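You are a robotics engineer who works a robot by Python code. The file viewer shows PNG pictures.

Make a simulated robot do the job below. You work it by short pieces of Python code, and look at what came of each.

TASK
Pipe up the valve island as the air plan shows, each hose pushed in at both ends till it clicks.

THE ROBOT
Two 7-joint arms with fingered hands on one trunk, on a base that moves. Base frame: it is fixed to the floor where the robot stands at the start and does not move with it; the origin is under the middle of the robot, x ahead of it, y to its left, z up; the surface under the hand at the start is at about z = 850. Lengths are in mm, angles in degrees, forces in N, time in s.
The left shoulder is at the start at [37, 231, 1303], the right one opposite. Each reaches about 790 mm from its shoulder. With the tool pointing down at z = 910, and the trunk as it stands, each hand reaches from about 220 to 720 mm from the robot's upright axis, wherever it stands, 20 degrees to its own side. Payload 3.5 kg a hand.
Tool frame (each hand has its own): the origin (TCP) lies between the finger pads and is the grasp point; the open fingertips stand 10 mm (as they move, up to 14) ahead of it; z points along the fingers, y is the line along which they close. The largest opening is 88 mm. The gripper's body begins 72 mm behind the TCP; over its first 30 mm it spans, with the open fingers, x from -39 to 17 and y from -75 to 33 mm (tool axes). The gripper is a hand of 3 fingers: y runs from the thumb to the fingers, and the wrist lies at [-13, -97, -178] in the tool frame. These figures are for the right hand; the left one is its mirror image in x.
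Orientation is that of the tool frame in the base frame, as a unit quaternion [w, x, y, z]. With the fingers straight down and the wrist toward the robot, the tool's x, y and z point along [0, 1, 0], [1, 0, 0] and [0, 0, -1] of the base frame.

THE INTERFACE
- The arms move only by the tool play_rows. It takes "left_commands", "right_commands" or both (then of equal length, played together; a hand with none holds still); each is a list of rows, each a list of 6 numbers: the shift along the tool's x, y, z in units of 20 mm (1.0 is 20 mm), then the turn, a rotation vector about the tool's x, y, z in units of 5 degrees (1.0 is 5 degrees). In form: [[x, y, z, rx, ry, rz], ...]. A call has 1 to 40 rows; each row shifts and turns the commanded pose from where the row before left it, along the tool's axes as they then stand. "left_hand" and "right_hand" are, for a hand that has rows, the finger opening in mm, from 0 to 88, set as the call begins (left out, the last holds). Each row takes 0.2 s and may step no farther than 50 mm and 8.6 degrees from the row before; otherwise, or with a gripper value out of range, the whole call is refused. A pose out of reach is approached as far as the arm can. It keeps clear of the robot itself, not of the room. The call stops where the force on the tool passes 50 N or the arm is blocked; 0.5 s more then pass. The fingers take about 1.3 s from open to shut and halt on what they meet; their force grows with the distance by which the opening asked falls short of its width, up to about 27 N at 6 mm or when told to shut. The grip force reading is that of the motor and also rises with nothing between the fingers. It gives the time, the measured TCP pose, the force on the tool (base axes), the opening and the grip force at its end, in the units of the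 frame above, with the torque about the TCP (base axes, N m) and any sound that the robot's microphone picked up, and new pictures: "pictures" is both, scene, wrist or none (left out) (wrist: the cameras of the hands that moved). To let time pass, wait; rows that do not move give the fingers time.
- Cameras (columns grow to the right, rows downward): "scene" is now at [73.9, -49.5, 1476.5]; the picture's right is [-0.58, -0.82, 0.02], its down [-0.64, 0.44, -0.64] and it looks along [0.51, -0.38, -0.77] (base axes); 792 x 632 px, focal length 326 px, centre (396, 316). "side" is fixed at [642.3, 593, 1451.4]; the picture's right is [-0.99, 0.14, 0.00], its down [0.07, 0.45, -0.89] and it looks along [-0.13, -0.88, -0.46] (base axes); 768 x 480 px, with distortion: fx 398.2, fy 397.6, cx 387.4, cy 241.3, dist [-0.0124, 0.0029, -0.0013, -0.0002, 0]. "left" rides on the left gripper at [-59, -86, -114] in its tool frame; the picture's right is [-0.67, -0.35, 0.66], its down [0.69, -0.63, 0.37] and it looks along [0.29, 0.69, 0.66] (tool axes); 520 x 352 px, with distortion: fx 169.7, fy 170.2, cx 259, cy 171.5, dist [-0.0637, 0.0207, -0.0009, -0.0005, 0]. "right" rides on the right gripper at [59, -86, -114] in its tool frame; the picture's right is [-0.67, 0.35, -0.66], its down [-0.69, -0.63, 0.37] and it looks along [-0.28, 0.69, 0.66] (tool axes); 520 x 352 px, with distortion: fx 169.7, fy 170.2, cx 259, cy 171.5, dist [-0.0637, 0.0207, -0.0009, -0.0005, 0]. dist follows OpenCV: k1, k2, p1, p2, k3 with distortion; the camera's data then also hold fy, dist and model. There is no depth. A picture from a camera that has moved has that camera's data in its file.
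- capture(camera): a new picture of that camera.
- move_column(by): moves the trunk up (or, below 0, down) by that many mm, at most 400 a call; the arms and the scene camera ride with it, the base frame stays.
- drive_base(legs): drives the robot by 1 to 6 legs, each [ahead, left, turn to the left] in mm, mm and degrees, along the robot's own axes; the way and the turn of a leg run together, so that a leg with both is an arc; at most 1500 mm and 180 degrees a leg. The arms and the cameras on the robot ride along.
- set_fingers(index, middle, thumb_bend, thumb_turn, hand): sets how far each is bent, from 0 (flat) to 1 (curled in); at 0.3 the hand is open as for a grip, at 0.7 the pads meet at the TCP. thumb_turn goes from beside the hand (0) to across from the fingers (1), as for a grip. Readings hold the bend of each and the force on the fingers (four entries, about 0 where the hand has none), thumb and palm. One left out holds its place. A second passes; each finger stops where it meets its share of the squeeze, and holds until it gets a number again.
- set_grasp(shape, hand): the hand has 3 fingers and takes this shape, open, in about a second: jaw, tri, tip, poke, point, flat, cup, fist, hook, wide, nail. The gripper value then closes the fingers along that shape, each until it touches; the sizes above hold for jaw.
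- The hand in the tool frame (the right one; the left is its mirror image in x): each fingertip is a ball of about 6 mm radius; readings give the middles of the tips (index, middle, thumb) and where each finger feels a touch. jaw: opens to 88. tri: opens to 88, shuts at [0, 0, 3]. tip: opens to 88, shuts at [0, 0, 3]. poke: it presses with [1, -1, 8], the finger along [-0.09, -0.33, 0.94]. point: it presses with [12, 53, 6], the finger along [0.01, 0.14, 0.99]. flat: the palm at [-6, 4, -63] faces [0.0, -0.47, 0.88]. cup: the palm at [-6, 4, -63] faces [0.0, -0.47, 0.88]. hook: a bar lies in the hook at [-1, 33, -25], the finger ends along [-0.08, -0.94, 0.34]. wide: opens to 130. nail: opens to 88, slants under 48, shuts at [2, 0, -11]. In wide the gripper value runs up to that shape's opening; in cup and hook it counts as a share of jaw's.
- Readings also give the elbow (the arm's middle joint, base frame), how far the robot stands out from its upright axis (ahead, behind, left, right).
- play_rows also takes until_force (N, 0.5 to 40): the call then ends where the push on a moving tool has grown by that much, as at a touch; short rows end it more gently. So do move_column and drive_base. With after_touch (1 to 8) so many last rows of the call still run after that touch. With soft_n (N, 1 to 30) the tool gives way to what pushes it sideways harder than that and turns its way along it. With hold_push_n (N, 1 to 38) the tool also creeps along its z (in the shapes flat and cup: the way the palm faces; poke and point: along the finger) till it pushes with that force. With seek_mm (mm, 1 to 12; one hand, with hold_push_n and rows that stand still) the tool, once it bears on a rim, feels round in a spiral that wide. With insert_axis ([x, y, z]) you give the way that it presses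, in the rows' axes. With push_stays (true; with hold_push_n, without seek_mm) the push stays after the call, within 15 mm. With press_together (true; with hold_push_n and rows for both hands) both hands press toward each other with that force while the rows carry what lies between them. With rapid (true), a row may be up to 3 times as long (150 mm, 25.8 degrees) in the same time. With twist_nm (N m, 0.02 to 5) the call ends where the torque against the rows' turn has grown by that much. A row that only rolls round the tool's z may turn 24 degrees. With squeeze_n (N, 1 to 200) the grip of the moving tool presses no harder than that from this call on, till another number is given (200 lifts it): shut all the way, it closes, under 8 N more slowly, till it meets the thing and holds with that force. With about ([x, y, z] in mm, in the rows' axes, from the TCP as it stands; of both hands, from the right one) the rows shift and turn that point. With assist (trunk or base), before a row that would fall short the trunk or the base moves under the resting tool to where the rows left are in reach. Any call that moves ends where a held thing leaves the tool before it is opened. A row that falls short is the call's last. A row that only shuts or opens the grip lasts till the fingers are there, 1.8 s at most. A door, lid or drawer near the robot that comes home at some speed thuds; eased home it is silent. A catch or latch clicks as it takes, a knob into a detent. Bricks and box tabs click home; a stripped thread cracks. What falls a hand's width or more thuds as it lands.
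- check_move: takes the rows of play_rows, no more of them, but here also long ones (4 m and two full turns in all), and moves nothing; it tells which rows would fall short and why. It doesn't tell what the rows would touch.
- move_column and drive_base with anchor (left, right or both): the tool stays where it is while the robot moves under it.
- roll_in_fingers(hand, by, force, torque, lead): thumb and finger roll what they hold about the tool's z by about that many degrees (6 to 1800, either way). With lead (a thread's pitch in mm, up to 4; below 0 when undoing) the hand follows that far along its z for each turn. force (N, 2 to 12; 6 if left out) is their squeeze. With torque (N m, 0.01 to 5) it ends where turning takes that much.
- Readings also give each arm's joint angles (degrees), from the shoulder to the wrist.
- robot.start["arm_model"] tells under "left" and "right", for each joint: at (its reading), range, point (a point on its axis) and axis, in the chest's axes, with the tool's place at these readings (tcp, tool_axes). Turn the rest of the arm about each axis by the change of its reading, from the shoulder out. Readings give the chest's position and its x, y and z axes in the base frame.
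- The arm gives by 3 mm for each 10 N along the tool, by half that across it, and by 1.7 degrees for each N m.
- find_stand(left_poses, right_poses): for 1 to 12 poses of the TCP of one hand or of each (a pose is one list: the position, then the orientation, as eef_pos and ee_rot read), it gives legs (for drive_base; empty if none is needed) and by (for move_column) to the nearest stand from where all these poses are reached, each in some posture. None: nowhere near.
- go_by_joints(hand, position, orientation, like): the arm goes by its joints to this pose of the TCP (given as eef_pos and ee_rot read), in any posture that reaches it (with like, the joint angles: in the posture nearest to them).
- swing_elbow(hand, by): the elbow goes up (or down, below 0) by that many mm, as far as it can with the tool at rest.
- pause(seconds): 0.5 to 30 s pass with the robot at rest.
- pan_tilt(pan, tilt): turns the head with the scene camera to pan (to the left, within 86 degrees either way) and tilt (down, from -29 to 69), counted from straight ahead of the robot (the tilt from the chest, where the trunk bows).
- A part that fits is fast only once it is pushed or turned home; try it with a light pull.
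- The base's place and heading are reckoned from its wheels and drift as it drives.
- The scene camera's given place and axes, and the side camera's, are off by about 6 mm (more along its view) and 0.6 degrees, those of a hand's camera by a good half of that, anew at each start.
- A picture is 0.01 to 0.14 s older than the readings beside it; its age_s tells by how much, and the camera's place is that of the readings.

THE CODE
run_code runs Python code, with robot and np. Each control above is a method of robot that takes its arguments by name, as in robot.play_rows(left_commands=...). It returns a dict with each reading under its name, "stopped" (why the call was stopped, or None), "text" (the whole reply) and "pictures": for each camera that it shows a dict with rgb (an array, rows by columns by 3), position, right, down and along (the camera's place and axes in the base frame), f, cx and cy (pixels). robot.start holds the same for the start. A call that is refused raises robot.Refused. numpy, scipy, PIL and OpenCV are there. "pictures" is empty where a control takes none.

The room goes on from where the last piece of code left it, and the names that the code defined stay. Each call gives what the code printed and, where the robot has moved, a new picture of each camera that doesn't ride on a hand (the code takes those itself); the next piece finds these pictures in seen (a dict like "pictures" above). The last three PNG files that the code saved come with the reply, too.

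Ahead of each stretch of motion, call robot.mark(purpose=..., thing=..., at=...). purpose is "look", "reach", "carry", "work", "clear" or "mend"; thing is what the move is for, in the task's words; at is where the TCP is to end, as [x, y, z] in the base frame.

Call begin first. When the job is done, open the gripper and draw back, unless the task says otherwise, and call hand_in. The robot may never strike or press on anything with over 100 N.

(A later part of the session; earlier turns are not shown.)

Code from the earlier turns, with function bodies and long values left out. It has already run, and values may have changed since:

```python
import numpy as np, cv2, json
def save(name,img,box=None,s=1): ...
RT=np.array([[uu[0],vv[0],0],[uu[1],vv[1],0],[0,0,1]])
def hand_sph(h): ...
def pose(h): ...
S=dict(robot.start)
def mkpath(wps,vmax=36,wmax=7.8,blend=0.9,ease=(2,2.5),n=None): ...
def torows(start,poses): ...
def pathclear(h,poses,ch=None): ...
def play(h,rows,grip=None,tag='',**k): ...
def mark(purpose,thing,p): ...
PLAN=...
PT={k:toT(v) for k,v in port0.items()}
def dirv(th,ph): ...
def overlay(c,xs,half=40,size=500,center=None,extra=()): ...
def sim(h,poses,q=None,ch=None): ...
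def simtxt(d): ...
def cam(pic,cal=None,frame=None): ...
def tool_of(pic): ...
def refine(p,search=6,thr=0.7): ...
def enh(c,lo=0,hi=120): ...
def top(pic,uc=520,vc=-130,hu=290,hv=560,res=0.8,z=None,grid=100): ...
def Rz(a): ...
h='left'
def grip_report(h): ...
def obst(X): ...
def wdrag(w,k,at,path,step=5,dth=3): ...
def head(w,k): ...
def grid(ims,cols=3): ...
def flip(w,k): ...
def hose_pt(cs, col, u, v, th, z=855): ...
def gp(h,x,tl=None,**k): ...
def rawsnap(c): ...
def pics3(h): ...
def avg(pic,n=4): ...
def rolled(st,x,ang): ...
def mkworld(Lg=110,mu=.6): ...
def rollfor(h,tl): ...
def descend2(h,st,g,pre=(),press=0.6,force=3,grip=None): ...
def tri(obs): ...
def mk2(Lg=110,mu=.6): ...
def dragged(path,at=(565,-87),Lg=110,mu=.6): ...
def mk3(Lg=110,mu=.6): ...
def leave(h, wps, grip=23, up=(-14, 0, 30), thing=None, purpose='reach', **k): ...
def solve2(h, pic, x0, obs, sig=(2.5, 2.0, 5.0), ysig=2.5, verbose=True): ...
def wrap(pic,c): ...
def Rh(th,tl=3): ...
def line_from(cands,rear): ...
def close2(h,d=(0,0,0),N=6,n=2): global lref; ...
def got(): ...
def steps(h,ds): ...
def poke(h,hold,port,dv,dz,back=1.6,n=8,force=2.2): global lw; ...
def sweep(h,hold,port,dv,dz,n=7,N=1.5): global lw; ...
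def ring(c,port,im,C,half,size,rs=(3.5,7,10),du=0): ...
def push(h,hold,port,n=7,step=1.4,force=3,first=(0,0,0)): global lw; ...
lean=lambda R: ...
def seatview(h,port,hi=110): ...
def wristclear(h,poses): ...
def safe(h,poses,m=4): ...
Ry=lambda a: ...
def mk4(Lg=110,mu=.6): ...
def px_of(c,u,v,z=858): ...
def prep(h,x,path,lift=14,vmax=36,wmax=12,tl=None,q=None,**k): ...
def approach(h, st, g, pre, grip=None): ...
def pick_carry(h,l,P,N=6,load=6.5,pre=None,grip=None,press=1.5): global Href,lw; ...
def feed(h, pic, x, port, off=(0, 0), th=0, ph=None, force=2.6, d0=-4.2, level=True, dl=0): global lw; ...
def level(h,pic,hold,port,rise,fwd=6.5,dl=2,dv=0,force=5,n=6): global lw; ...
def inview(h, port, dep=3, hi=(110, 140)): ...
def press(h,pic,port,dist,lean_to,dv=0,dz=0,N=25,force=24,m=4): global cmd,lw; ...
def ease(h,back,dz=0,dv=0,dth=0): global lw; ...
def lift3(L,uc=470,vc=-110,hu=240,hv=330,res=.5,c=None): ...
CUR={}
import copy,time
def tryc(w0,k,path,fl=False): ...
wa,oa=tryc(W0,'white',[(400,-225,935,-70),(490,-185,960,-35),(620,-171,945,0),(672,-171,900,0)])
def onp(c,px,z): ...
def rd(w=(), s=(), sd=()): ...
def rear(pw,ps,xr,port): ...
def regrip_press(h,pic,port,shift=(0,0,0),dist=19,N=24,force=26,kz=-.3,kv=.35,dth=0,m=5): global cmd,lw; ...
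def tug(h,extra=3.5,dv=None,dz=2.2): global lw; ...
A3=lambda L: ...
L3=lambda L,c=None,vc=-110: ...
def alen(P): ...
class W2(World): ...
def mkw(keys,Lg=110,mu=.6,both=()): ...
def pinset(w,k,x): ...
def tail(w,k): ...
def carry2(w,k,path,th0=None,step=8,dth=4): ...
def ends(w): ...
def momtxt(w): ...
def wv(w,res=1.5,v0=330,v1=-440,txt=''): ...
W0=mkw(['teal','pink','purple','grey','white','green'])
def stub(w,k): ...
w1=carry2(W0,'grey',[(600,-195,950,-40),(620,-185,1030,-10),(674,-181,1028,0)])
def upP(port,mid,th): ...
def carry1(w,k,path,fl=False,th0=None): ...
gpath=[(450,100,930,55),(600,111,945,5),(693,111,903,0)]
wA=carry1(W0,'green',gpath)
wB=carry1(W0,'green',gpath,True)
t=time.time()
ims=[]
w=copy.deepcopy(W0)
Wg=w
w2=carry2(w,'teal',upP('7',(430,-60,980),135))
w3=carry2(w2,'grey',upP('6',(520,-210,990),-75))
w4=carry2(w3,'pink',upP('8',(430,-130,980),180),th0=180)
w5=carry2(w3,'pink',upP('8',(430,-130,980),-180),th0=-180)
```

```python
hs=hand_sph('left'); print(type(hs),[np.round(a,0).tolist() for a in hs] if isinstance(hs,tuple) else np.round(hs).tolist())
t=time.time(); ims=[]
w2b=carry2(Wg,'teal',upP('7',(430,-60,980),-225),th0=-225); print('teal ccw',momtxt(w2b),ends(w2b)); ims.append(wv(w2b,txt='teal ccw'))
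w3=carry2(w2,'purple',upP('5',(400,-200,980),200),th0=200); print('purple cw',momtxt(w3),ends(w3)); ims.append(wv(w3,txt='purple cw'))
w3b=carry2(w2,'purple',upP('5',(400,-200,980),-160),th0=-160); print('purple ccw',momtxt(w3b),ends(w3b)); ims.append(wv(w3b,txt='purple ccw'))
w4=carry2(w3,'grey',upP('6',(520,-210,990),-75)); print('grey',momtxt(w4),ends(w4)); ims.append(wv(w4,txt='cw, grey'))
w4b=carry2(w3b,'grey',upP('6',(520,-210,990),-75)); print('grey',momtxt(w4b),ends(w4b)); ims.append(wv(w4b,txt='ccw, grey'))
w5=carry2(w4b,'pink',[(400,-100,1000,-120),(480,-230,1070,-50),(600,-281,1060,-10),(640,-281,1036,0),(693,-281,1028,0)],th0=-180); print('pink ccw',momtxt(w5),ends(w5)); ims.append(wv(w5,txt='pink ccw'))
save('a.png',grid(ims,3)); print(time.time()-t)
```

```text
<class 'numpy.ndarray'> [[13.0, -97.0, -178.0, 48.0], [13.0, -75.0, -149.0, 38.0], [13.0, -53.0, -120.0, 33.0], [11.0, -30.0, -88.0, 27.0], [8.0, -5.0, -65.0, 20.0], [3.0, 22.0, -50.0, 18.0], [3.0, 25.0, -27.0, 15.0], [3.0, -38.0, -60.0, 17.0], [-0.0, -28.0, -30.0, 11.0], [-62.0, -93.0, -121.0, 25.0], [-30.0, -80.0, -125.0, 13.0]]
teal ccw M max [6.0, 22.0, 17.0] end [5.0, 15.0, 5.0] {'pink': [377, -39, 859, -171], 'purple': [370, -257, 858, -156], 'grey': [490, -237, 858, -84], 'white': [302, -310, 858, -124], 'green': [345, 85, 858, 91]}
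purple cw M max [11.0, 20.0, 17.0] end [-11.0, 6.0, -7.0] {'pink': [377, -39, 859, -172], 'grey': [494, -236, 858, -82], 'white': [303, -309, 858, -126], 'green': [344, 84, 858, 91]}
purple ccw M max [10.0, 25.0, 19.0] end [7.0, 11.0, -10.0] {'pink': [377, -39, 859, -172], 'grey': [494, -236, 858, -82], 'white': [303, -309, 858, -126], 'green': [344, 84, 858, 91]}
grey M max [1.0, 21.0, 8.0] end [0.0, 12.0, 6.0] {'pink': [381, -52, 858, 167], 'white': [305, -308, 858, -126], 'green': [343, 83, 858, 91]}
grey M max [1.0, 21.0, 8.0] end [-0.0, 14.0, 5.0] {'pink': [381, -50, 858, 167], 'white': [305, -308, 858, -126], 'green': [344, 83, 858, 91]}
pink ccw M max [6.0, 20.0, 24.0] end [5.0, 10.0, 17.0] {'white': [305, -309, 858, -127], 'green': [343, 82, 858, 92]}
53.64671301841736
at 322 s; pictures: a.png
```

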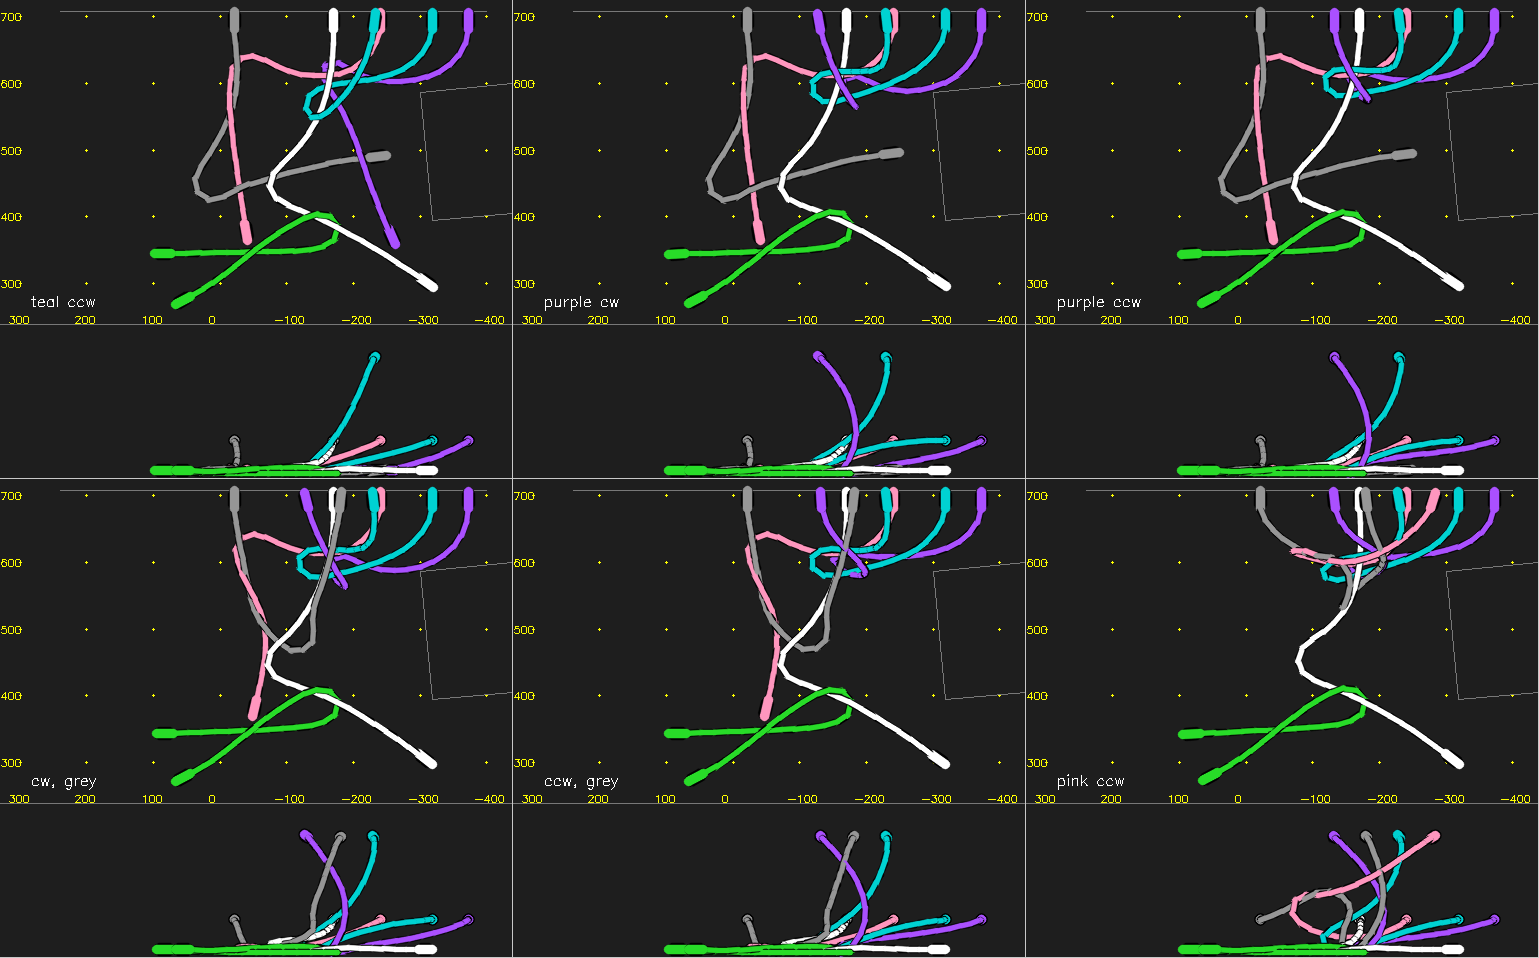

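```python
l,s_,b=pics3(h); cs=cam(s_); cb=cam(b); Cg=np.array([565,-170,860.])
save('a.png',np.hstack([overlay(enh(cs,0,230),[np.array([586,-198,858,-58,0])],70,700,center=Cg),overlay(enh(cb,0,230),[np.array([586,-198,858,-58,0])],70,700,center=Cg)]))
for th,tl in ((-52,3.5),(-62,3.5),(-62,8),(-70,8)):
    g=gp(h,np.array([563,-166,858,th,0]),tl=tl,back=0); print(th,tl,round(wristclear(h,[g]),1),pathclear(h,[g]))
print(cs['position'].round())
```

```text
-52 3.5 19.7 ((21, 'island', 0), (21, 'island', 0))
-62 3.5 10.9 ((12, 'island', 0), (12, 'island', 0))
-62 8 14.7 ((16, 'island', 0), (16, 'island', 0))
-70 8 7.5 ((9, 'island', 0), (9, 'island', 0))
[  95. -222. 1403.]
at 322 s; pictures: a.png
```

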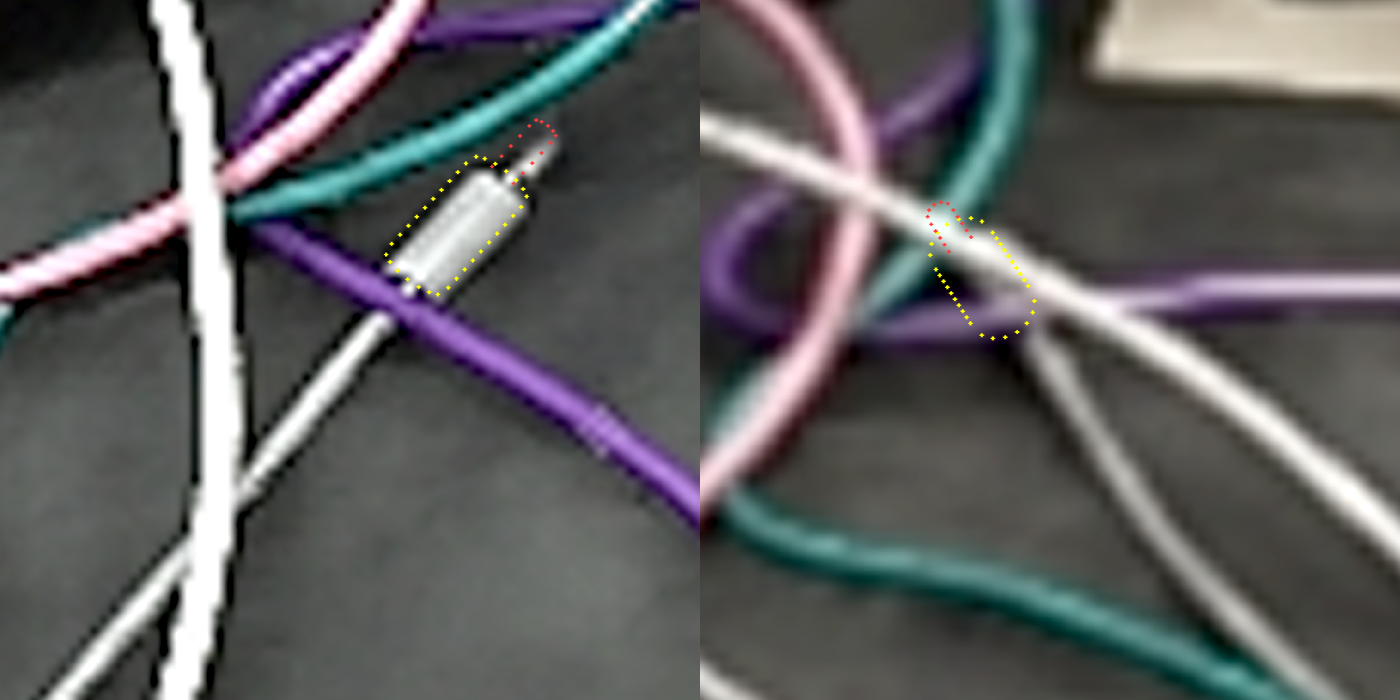

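```python
THING='grey hose, end for port 6'
g=gp(h,np.array([561.5,-165.5,858,-60,0]),tl=4,back=0,roll=-1.0); a=dirv(-60,0); n=np.array([-a[1],a[0],0])
hov=(g[0]-22*n+[0,0,26],g[1])
rows,poses,ok=leave(h,[(np.array([600,-172,958.]),Rh(-22,12)),(np.array([545,-180,925.]),Rh(-52,5)),hov],up=(-14,4,32),vmax=40,wmax=10)
if ok and safe(h,poses):
    mark('reach',THING,g[0]); r=play(h,rows,grip=16,rapid=True,pictures='wrist'); lw=wrap(r['pictures'][h],h); grip_report(h); print((pose(h)[0]-hov[0]).round(1))
```

```text
10 rows;  | err 0.000 arm 45(row 0) hand 18 self 286 limit 45 q4min 89 q6min 38 dq 10 end [31, 76, -42, 89, -86, 86, 55] (18, 'island', 3)
  clear (18, 'island', 3) wrist 21.1 
left T [ 537.6 -178.2  889.6] q [ 31.  77. -42.  90. -86.  86.  54.] elbow [ 475.  104. 1150.] F [0.6 0.1 0.4] w 18.4 gf 0.1 t 326.1
   {"left joints allow a turn about the tool's z of": [190.0, -60.0]}
  F [0.0, 0.0, 0.0] tips [[-4.7, 13.9, 2.9], [9.0, 13.6, 2.6], [-0.5, -14.8, 2.5]] touch-tip [None, None, None]
[-4.1 -1.5  2.4]
at 326 s; pictures: scene, side
```

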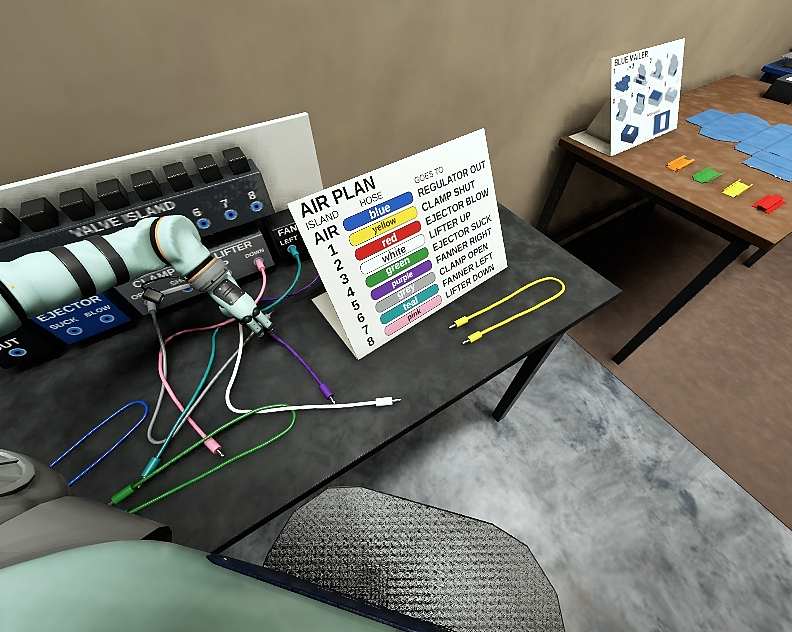

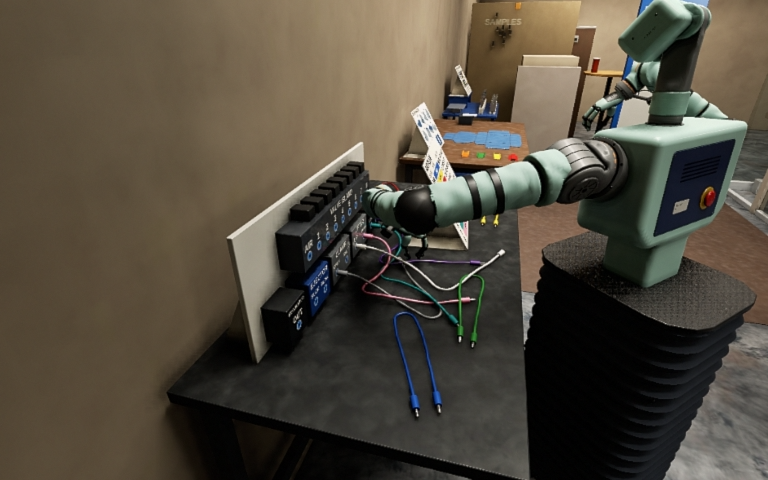

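```python
l,s_,b=got(); tp=np.array(S[h+'_fingertips']); land=[(g[0]+g[1]@t,6) for t in tp]; xg=np.array([583,-197,858,-56,0])
save('a.png',np.hstack([overlay(enh(cam(l),0,170),[xg],55,700,center=Cg,extra=land),overlay(enh(cam(b),0,200),[xg],55,700,center=Cg,extra=land)]))
```

```text
at 326 s; pictures: a.png
```

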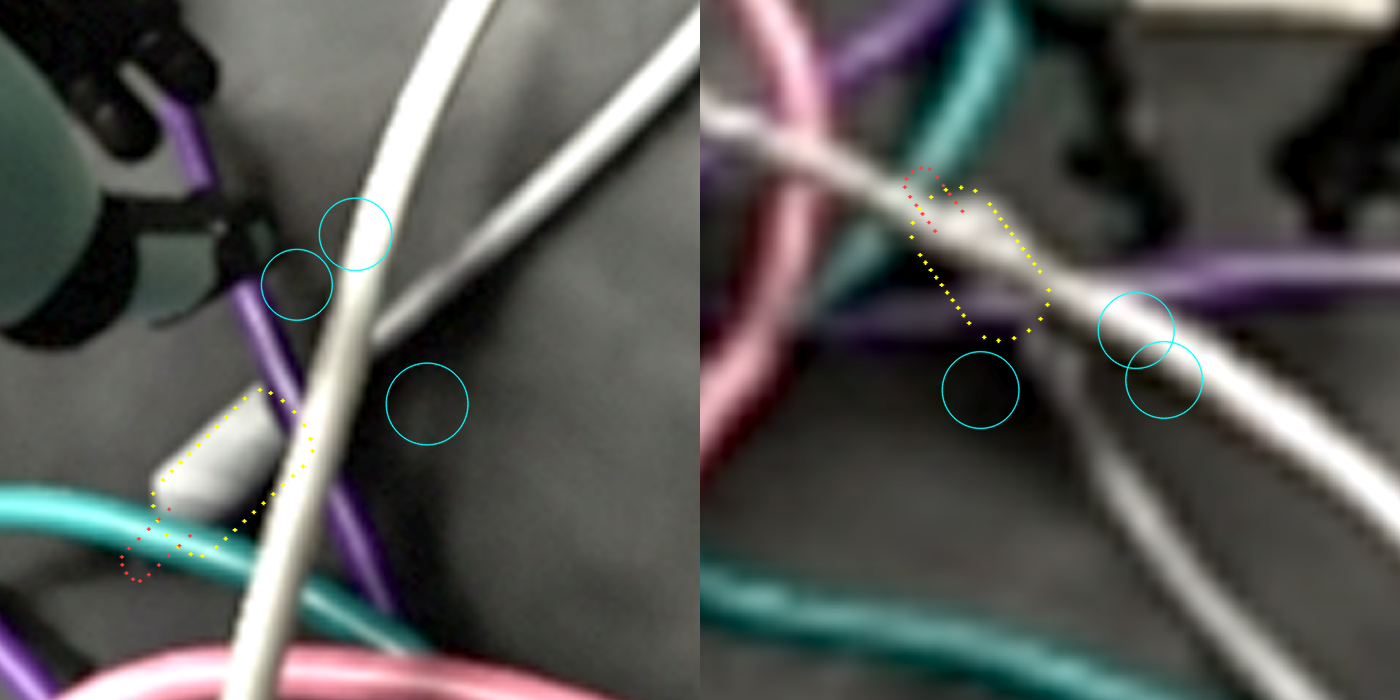

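```python
g=(g[0]-0.8*n-1.5*a,g[1])
descend2(h,tool_of(l),g,pre=[g[0]-20*n+[0,0,14],g[0]-4*n+[0,0,11.5],g[0]+[0,0,7]],press=0.5,force=2.8); grip_report(h); print((pose(h)[0]-g[0]).round(1))
l=rawsnap(h); refine(l); save('a.png',overlay(enh(cam(l),0,150),[xg],55,700,center=Cg))
```

```text
left T [ 559.6 -164.9  860.9] q [ 31.  74. -44.  81. -86.  87.  47.] elbow [ 477.   94. 1140.] F [-1.1  0.2 -0.4] w 17.1 gf 0.0 t 329.7
   {"left joints allow a turn about the tool's z of": [190.0, -60.0], 'a touch in row 13; it went on from row 18': ''}
  F [0.0, 0.0, 0.0] tips [[-4.7, 13.9, 2.9], [8.8, 13.8, 3.9], [-0.5, -14.8, 2.5]] touch-tip [None, None, None]
[ 0.3 -0.1 -0.3]
at 330 s; pictures: scene, side, a.png
```

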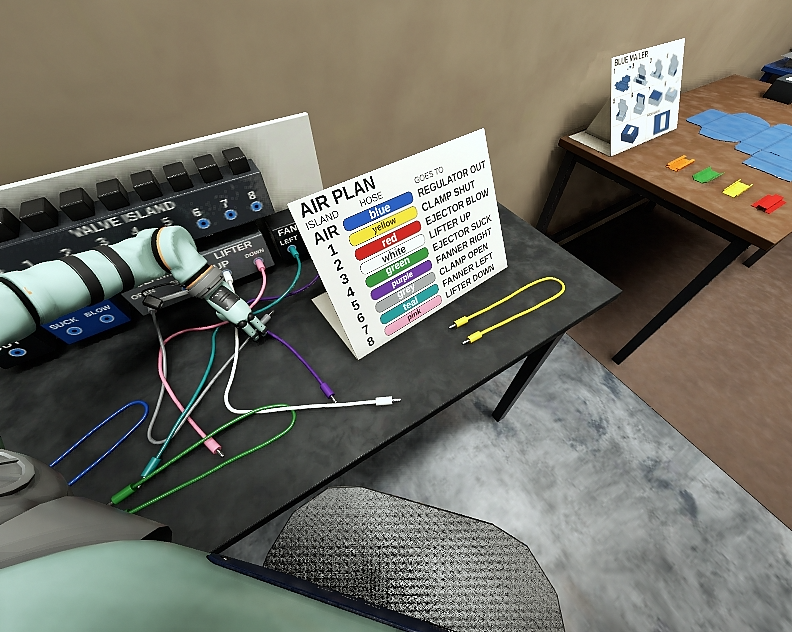

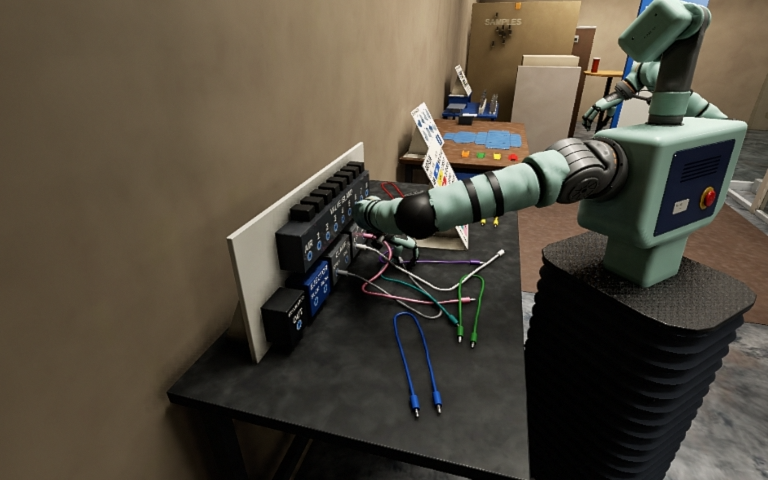

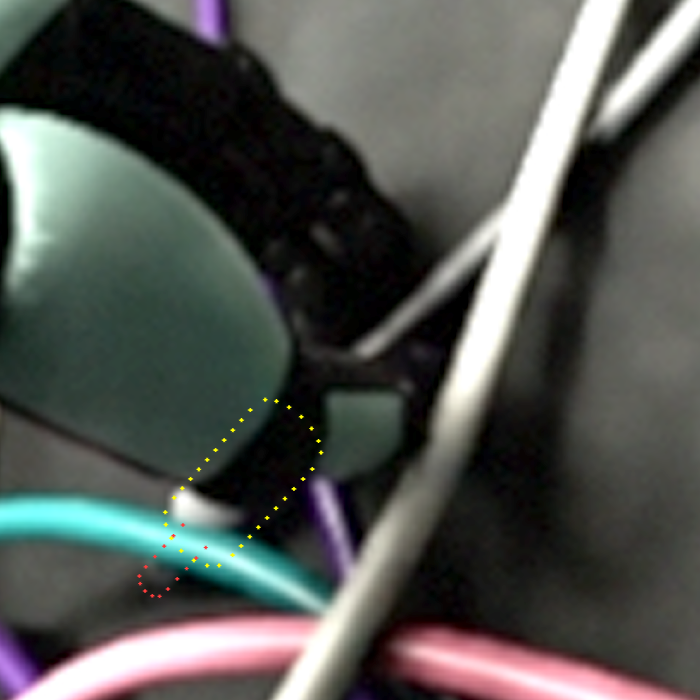

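```python
close2(h,(0,0,-0.9),4); tp=np.array(S[h+'_fingertips']); Fz=(np.array(S[h+'_mean force'])@RT)[2]
st=pose(h); up=max(0,Fz-1)*.3
ps=mkpath([st,(np.array([520,-185,st[0][2]]),Rz(-11)@st[1]),(np.array([479,-202,st[0][2]]),Rz(-24)@st[1])],vmax=18,wmax=5,ease=(2.5,2))
ps=[(p+[0,0,up],R) for p,R in ps]; print(up,simtxt(sim(h,ps)),pathclear(h,ps))
if tp[0,1]-tp[2,1]<19:
    mark('carry',THING,ps[-1][0]); r=play(h,torows(st,ps),pictures='wrist'); lw=wrap(r['pictures'][h],h); grip_report(h)
```

```text
left T [ 557.2 -166.   861.6] q [ 31.  74. -44.  81. -86.  87.  48.] elbow [ 475.   96. 1141.] F [-1.7 -0.   5.7] w 0.0 gf 3.8 t 331.1
   {'left_mean force': [-1.54, 0.6, 4.63], 'left_touch': [None, None, [-2.0, -14.4, 11.1]], 'right_mean force': [-0.1, -0.06, 0.13], "left joints allow a turn about the tool's z of": [190.0, -60.0]}
  F [0.0, 0.1, 3.7] tips [[-5.7, 3.1, 3.6], [9.9, 3.0, 5.5], [-0.5, -10.8, 4.5]] touch-tip [None, None, [-1.5, -3.6, 6.6]]
1.0889999999999997 err 0.000 arm 39(row 0) hand 18 self 229 limit 51 q4min 81 q6min 87 dq 2 end [39, 70, -52, 93, -95, 94, 42] ((18, 'island', 0), (24, 'table', 6))
left T [ 480.2 -201.2  862.2] q [ 38.  70. -52.  93. -95.  94.  43.] elbow [ 484.   62. 1135.] F [ 0.6 -0.2  2. ] w 0.0 gf 3.9 t 333.2
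   {"left joints allow a turn about the tool's z of": [170.0, -110.0]}
  F [0.1, 0.0, 0.0] tips [[-5.3, 1.3, 2.6], [9.2, 3.1, 5.4], [0.9, -10.3, 3.9]] touch-tip [None, None, None]
at 333 s; pictures: scene, side
```

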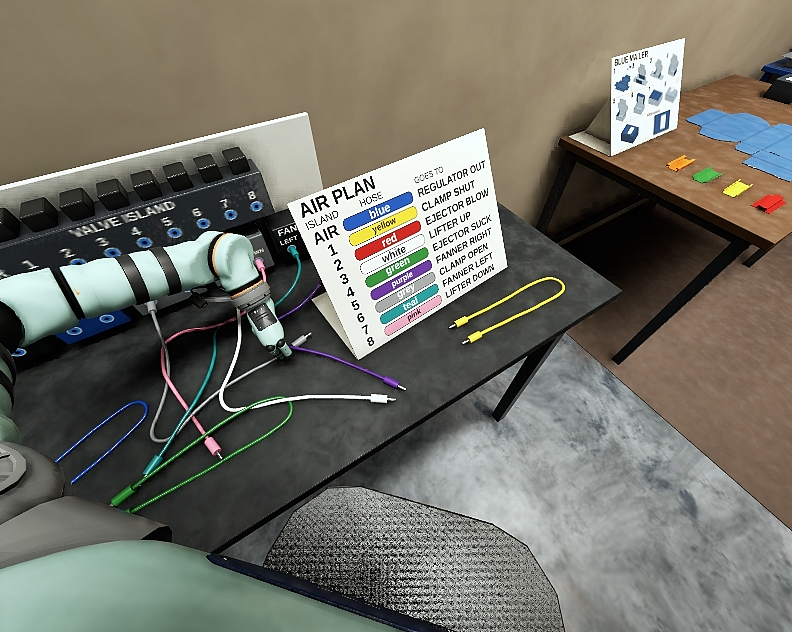

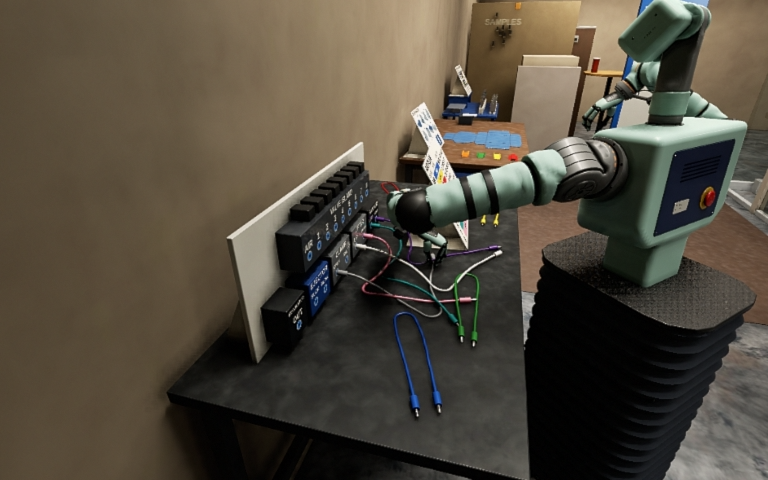

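```python
l,s_,b=got(); save('a.png',top(s_,uc=480,vc=-110,hu=250,hv=330,res=0.5))
```

```text
at 333 s; pictures: a.png
```

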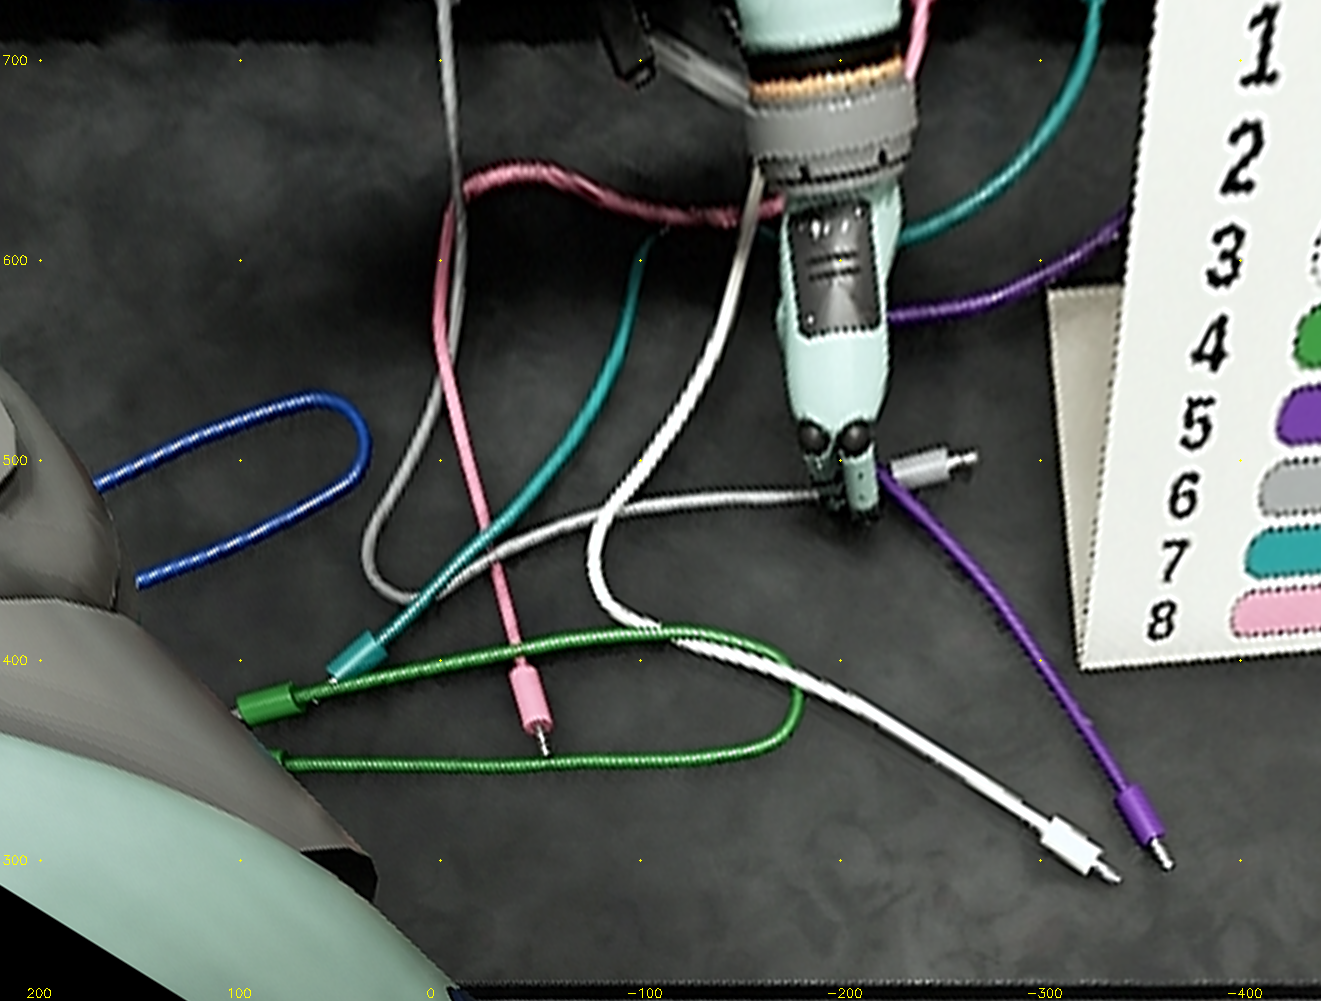

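```python
save('b.png',np.hstack([top(l,uc=530,vc=-200,hu=130,hv=130,res=0.4,z=860,grid=50),top(b,uc=530,vc=-200,hu=130,hv=130,res=0.4,z=860,grid=50)])); print(W0.muh,W0.mu)
```

```text
0.4 [0.6 0.6 0.6 0.6 0.6 0.6 0.6 0.6 0.6 0.6 0.6 0.6 0.6 0.6 0.6 0.6 0.6 0.6 0.6 0.6 0.6 0.6 0.6 0.6 0.6 0.6 0.6 0.6 0.6 0.6 0.6 0.6 0.6 0.6 0.6 0.6 0.6 0.6 0.6
 0.6 0.6 0.6 0.6 0.6 0.6 0.6 0.6 0.6 0.6 0.6 0.6 0.6 0.6 0.6 0.6 0.6 0.6 0.6 0.6 0.6 0.6 0.6 0.6 0.6 0.6 0.6 0.6 0.6 0.6 0.6 0.6 0.6 0.6 0.6 0.6 0.6 0.6 0.6
 0.6 0.6 0.6 0.6 0.6 0.6 0.6 0.6 0.6 0.6 0.6 0.6 0.6 0.6 0.6 0.6 0.6 0.6 0.6 0.6 0.6 0.6 0.6 0.6 0.6 0.6 0.6 0.6 0.6 0.6 0.6 0.6 0.6 0.6 0.6 0.6 0.6 0.6 0.6
 0.6 0.6 0.6 0.6 0.6 0.6 0.6 0.6 0.6 0.6 0.6 0.6 0.6 0.6 0.6 0.6 0.6 0.6 0.6 0.6 0.6 0.6 0.6 0.6 0.6 0.6 0.6 0.6 0.6 0.6 0.6 0.6 0.6 0.6 0.6 0.6 0.6 0.6 0.6
 0.6 0.6 0.6 0.6 0.6 0.6 0.6 0.6 0.6 0.6 0.6 0.6 0.6 0.6 0.6 0.6 0.6 0.6]
at 333 s; pictures: b.png
```

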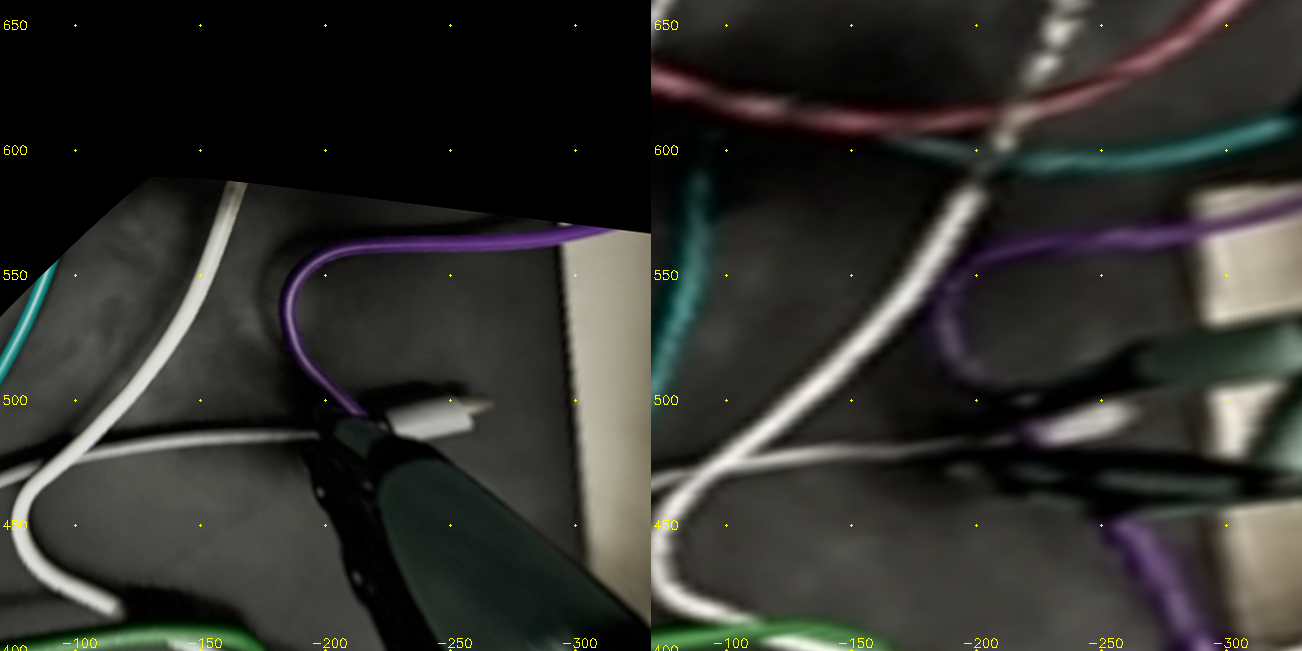

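```python
cs=cam(s_)
CUR['purple']=A3([[681,-373,903],[645,-366,897],[605,-345,888],[576,-305,876],[565,-262,866],[561,-222,859],[553,-196,856],[536,-186,856],[515,-192,859],[492,-218,863]])+L3([(940,535,9),(1000,600,5),(1065,700,3),(1125,788,7)])
CUR['grey']=A3([[681,-21,903],[648,-21,899],[610,-22,891],[579,-18,879],[538,-5,865],[502,15,857],[471,34,854],[451,37,854],[435,27,854],[431,8,855],[452,-30,860],[472,-80,855],[482,-135,854],[484,-190,855],[493,-226,858]])
CUR['white']=A3([[681,-171,903]])+L3([(766,100,49),(750,200,44),(725,320,33),(690,400,23),(640,470,13),(603,520,7),(595,565,3),(612,608,3),(670,637,4),(790,677,9),(870,712,6),(950,762,4),(1045,825,7)])
CUR['green']=L3([(298,697,8),(400,673,11),(520,650,12),(600,636,10),(670,632,10),(745,643,6),(795,680,3),(793,722,3),(748,752,3),(650,763,3),(500,766,3),(380,765,4),(283,765,7)])
CUR['pink']=A3([[681,-241,903],[644,-232,898],[614,-206,891],[597,-163,884],[600,-124,879],[612,-86,877],[624,-52,877],[618,-26,877],[590,-14,877],[553,-9,875],[515,-14,863]])+L3([(487,520,4),(505,600,4),(522,665,7)])
CUR['teal']=A3([[681,-319,903],[649,-315,898],[616,-290,891],[596,-253,883],[590,-211,876],[594,-171,871],[599,-137,869],[590,-108,866],[563,-94,864],[531,-79,861],[497,-56,860],[463,-23,863],[430,10,865],[410,31,860]])
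def hoseclear(w,h,poses,skip=()):
    Hs=hand_sph(h); out={}
    for k,r in w.rods.items():
        if k in skip: continue
        X=r.X[:-1] if getattr(r,'stub',False) else r.X; X=np.vstack([X,(X[1:]+X[:-1])/2])
        out[k]=min((np.linalg.norm((p+Hs[:,:3]@R.T)[:,None]-X[None],axis=2)-Hs[:,3:4]-3).min() for p,R in poses)
    return {k:int(v) for k,v in out.items() if v<25}
_stub=stub
def stub(w,k):
    w2=_stub(w,k); w2.muh=w.muh; return w2
t=time.time(); W0=mkw(['teal','pink','purple','grey','white','green']); W0.muh=.7; print(ends(W0)); ims=[wv(W0)]
w=copy.deepcopy(W0); wdrag(w,'green',(394,5),[(0,0,22,0),(-45,-5,26,8),(-80,-15,22,18),(-85,-17,-5,18)]); Wg=w
w2=carry2(w,'teal',upP('7',(430,-60,980),-225),th0=-225); print('teal ccw',momtxt(w2),ends(w2)); ims.append(wv(w2,txt='teal ccw'))
for nm,th0 in (('ccw',-150),('cw',210)):
    w3=carry2(w2,'purple',upP('5',(380,-220,990),th0),th0=th0); x=tail(w3,'grey'); print('purple',nm,momtxt(w3),ends(w3),hoseclear(w3,h,[gp(h,np.r_[x,0],tl=3.5)])); ims.append(wv(w3,txt='purple '+nm))
    w4=carry2(w3,'grey',upP('6',(500,-230,990),-75)); print('grey',momtxt(w4),ends(w4)); ims.append(wv(w4,txt='grey'))
save('a.png',grid(ims,3)); print(time.time()-t)
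```

```text
{'teal': [403, 36, 862, 133], 'pink': [383, -44, 859, -165], 'purple': [325, -353, 858, -138], 'grey': [494, -241, 858, -88], 'white': [309, -314, 858, -124], 'green': [345, 90, 858, 91]}
teal ccw M max [6.0, 22.0, 17.0] end [5.0, 16.0, 5.0] {'pink': [381, -41, 859, -171], 'purple': [328, -356, 858, -140], 'grey': [501, -243, 858, -85], 'white': [312, -311, 858, -121], 'green': [342, 87, 858, 93]}
purple ccw M max [8.0, 21.0, 15.0] end [5.0, 11.0, -13.0] {'pink': [380, -40, 859, -172], 'grey': [511, -241, 858, -79], 'white': [313, -311, 858, -123], 'green': [342, 85, 858, 93]} {'teal': 2, 'purple': 2, 'grey': 21}
grey M max [1.0, 20.0, 10.0] end [0.0, 14.0, 6.0] {'pink': [387, -71, 858, 171], 'white': [313, -312, 858, -123], 'green': [342, 84, 858, 93]}
purple cw M max [10.0, 17.0, 13.0] end [-10.0, 2.0, -6.0] {'pink': [380, -40, 859, -172], 'grey': [526, -237, 858, -73], 'white': [313, -311, 858, -123], 'green': [342, 85, 858, 93]} {'teal': -3, 'purple': -6, 'grey': 21}
grey M max [1.0, 20.0, 10.0] end [0.0, 11.0, 5.0] {'pink': [388, -71, 859, 170], 'white': [312, -312, 858, -123], 'green': [342, 83, 858, 93]}
32.33358979225159
at 333 s; pictures: a.png
```

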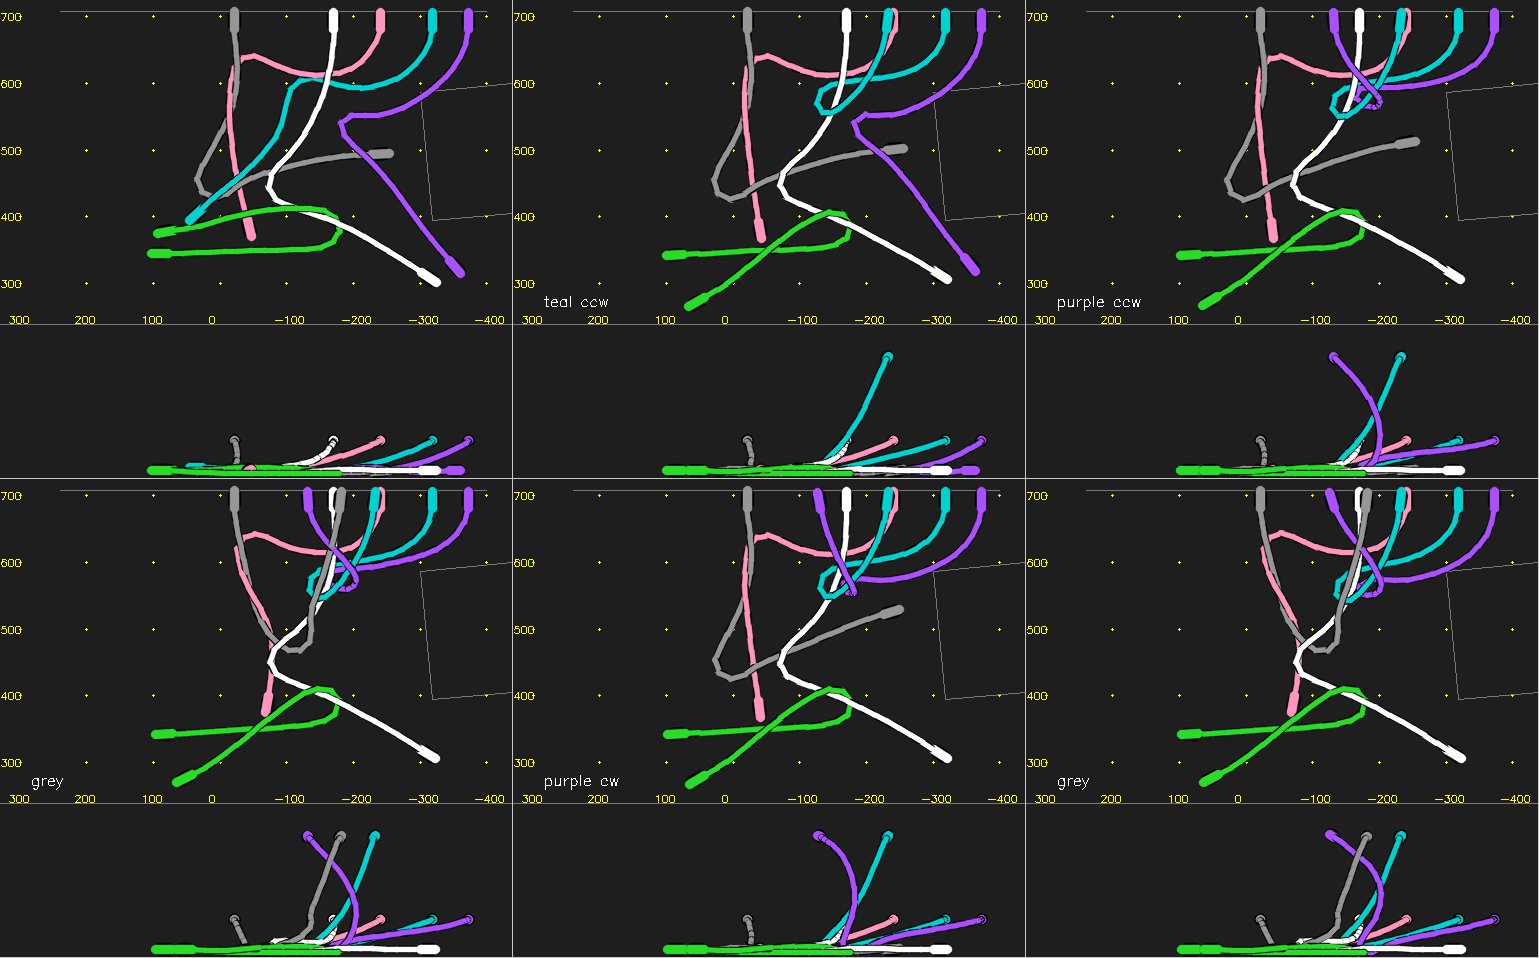

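```python
st=pose(h); ps=mkpath([st,(st[0]+[-30,2,0],Rz(-12)@st[1])],vmax=14,wmax=5,ease=(1.5,1.5)); print(simtxt(sim(h,ps)),pathclear(h,ps))
mark('carry',THING,ps[-1][0]); r=play(h,torows(st,ps),pictures='wrist'); lw=wrap(r['pictures'][h],h); grip_report(h)
l,s_,b=pics3(h); save('a.png',top(s_,uc=480,vc=-110,hu=250,hv=330,res=0.5))
```

```text
err 0.000 arm 88(row 3) hand 23 self 198 limit 46 q4min 93 q6min 94 dq 2 end [41, 69, -57, 98, -99, 97, 37] ((24, 'table', 6), (24, 'table', 6))
left T [ 449.1 -199.7  861.6] q [ 41.  69. -56.  98. -99.  97.  37.] elbow [ 487.   54. 1138.] F [0.1 0.6 1.3] w 0.0 gf 3.4 t 334.4
   {'left_touch': [None, None, [-2.5, -14.6, 10.4]], "left joints allow a turn about the tool's z of": [160.0, -120.0]}
  F [0.0, 0.1, 0.4] tips [[-5.3, 1.3, 2.6], [9.0, 1.7, 5.6], [0.9, -10.3, 3.9]] touch-tip [None, None, [-3.4, -4.3, 6.5]]
at 335 s; pictures: scene, side, a.png
```

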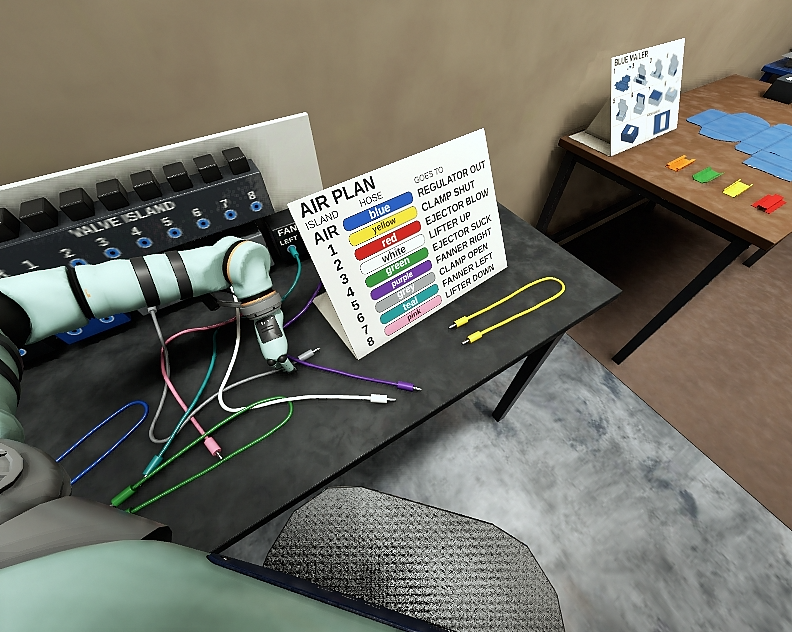

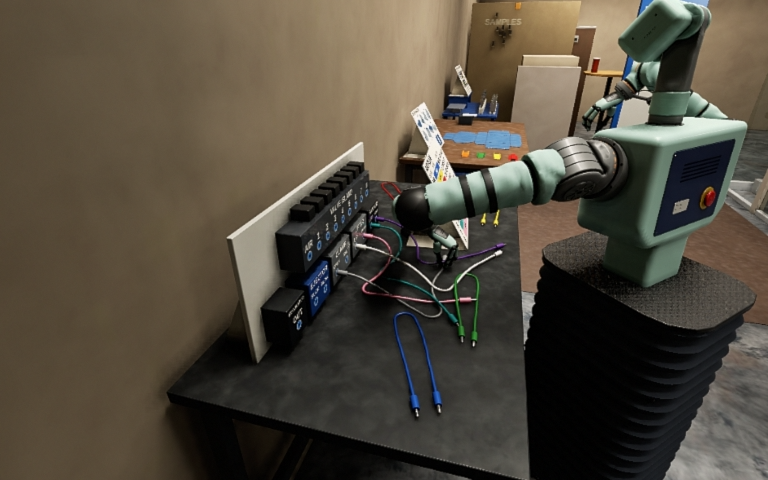

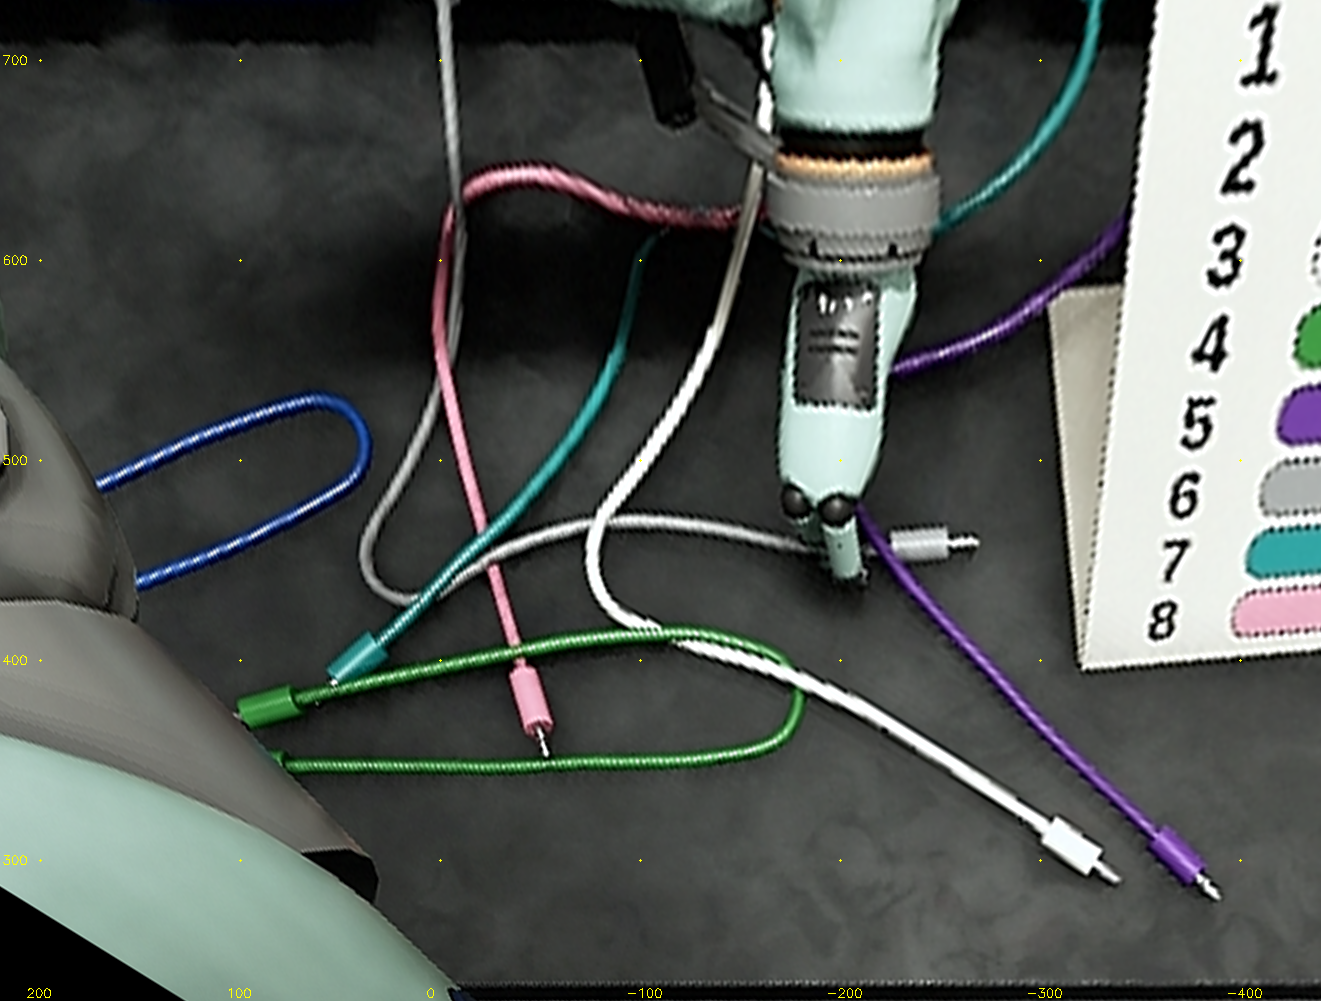

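```python
THING='green hose, lying on the teal and pink ends'
print(hose_pt([cam(s_),cam(b)],'green',398,-10,-79,z=861).round(1))
g=gp(h,np.array([397.5,-10,858,-79,0]),tl=3.5,back=0,roll=-.6); hov=(g[0]+[0,0,26],g[1])
rows,poses,ok=leave(h,[(np.array([415,-90,905.]),Rh(-86,3.5)),hov],up=(-4,6,30),vmax=45,wmax=8)
if ok and safe(h,poses):
    mark('reach',THING,g[0]); r=play(h,[[0]*6]+rows,grip=15,pictures='wrist'); lw=wrap(r['pictures'][h],h); grip_report(h); print((pose(h)[0]-hov[0]).round(1))
```

```text
[393.2 -10.9 865. ]
8 rows;  | err 0.000 arm 92(row 0) hand 28 self 168 limit 20 q4min 99 q6min 59 dq 9 end [4, 109, -48, 123, -65, 59, 33] (28, 'table', 6)
  clear (28, 'table', 6) wrist 112.9 
left T [398.   -7.6 885.5] q [  3. 110. -49. 123. -64.  59.  32.] elbow [ 425.  172. 1294.] F [-0.1 -0.3 -0.6] w 15.0 gf 0.0 t 337.9
   {"left joints allow a turn about the tool's z of": [100.0, -110.0]}
  F [0.0, 0.0, 0.0] tips [[-5.7, 14.1, 3.4], [9.2, 13.6, 3.0], [0.3, -13.5, 2.7]] touch-tip [None, None, None]
[ 1.3  2.4 -1.7]
at 338 s; pictures: scene, side
```

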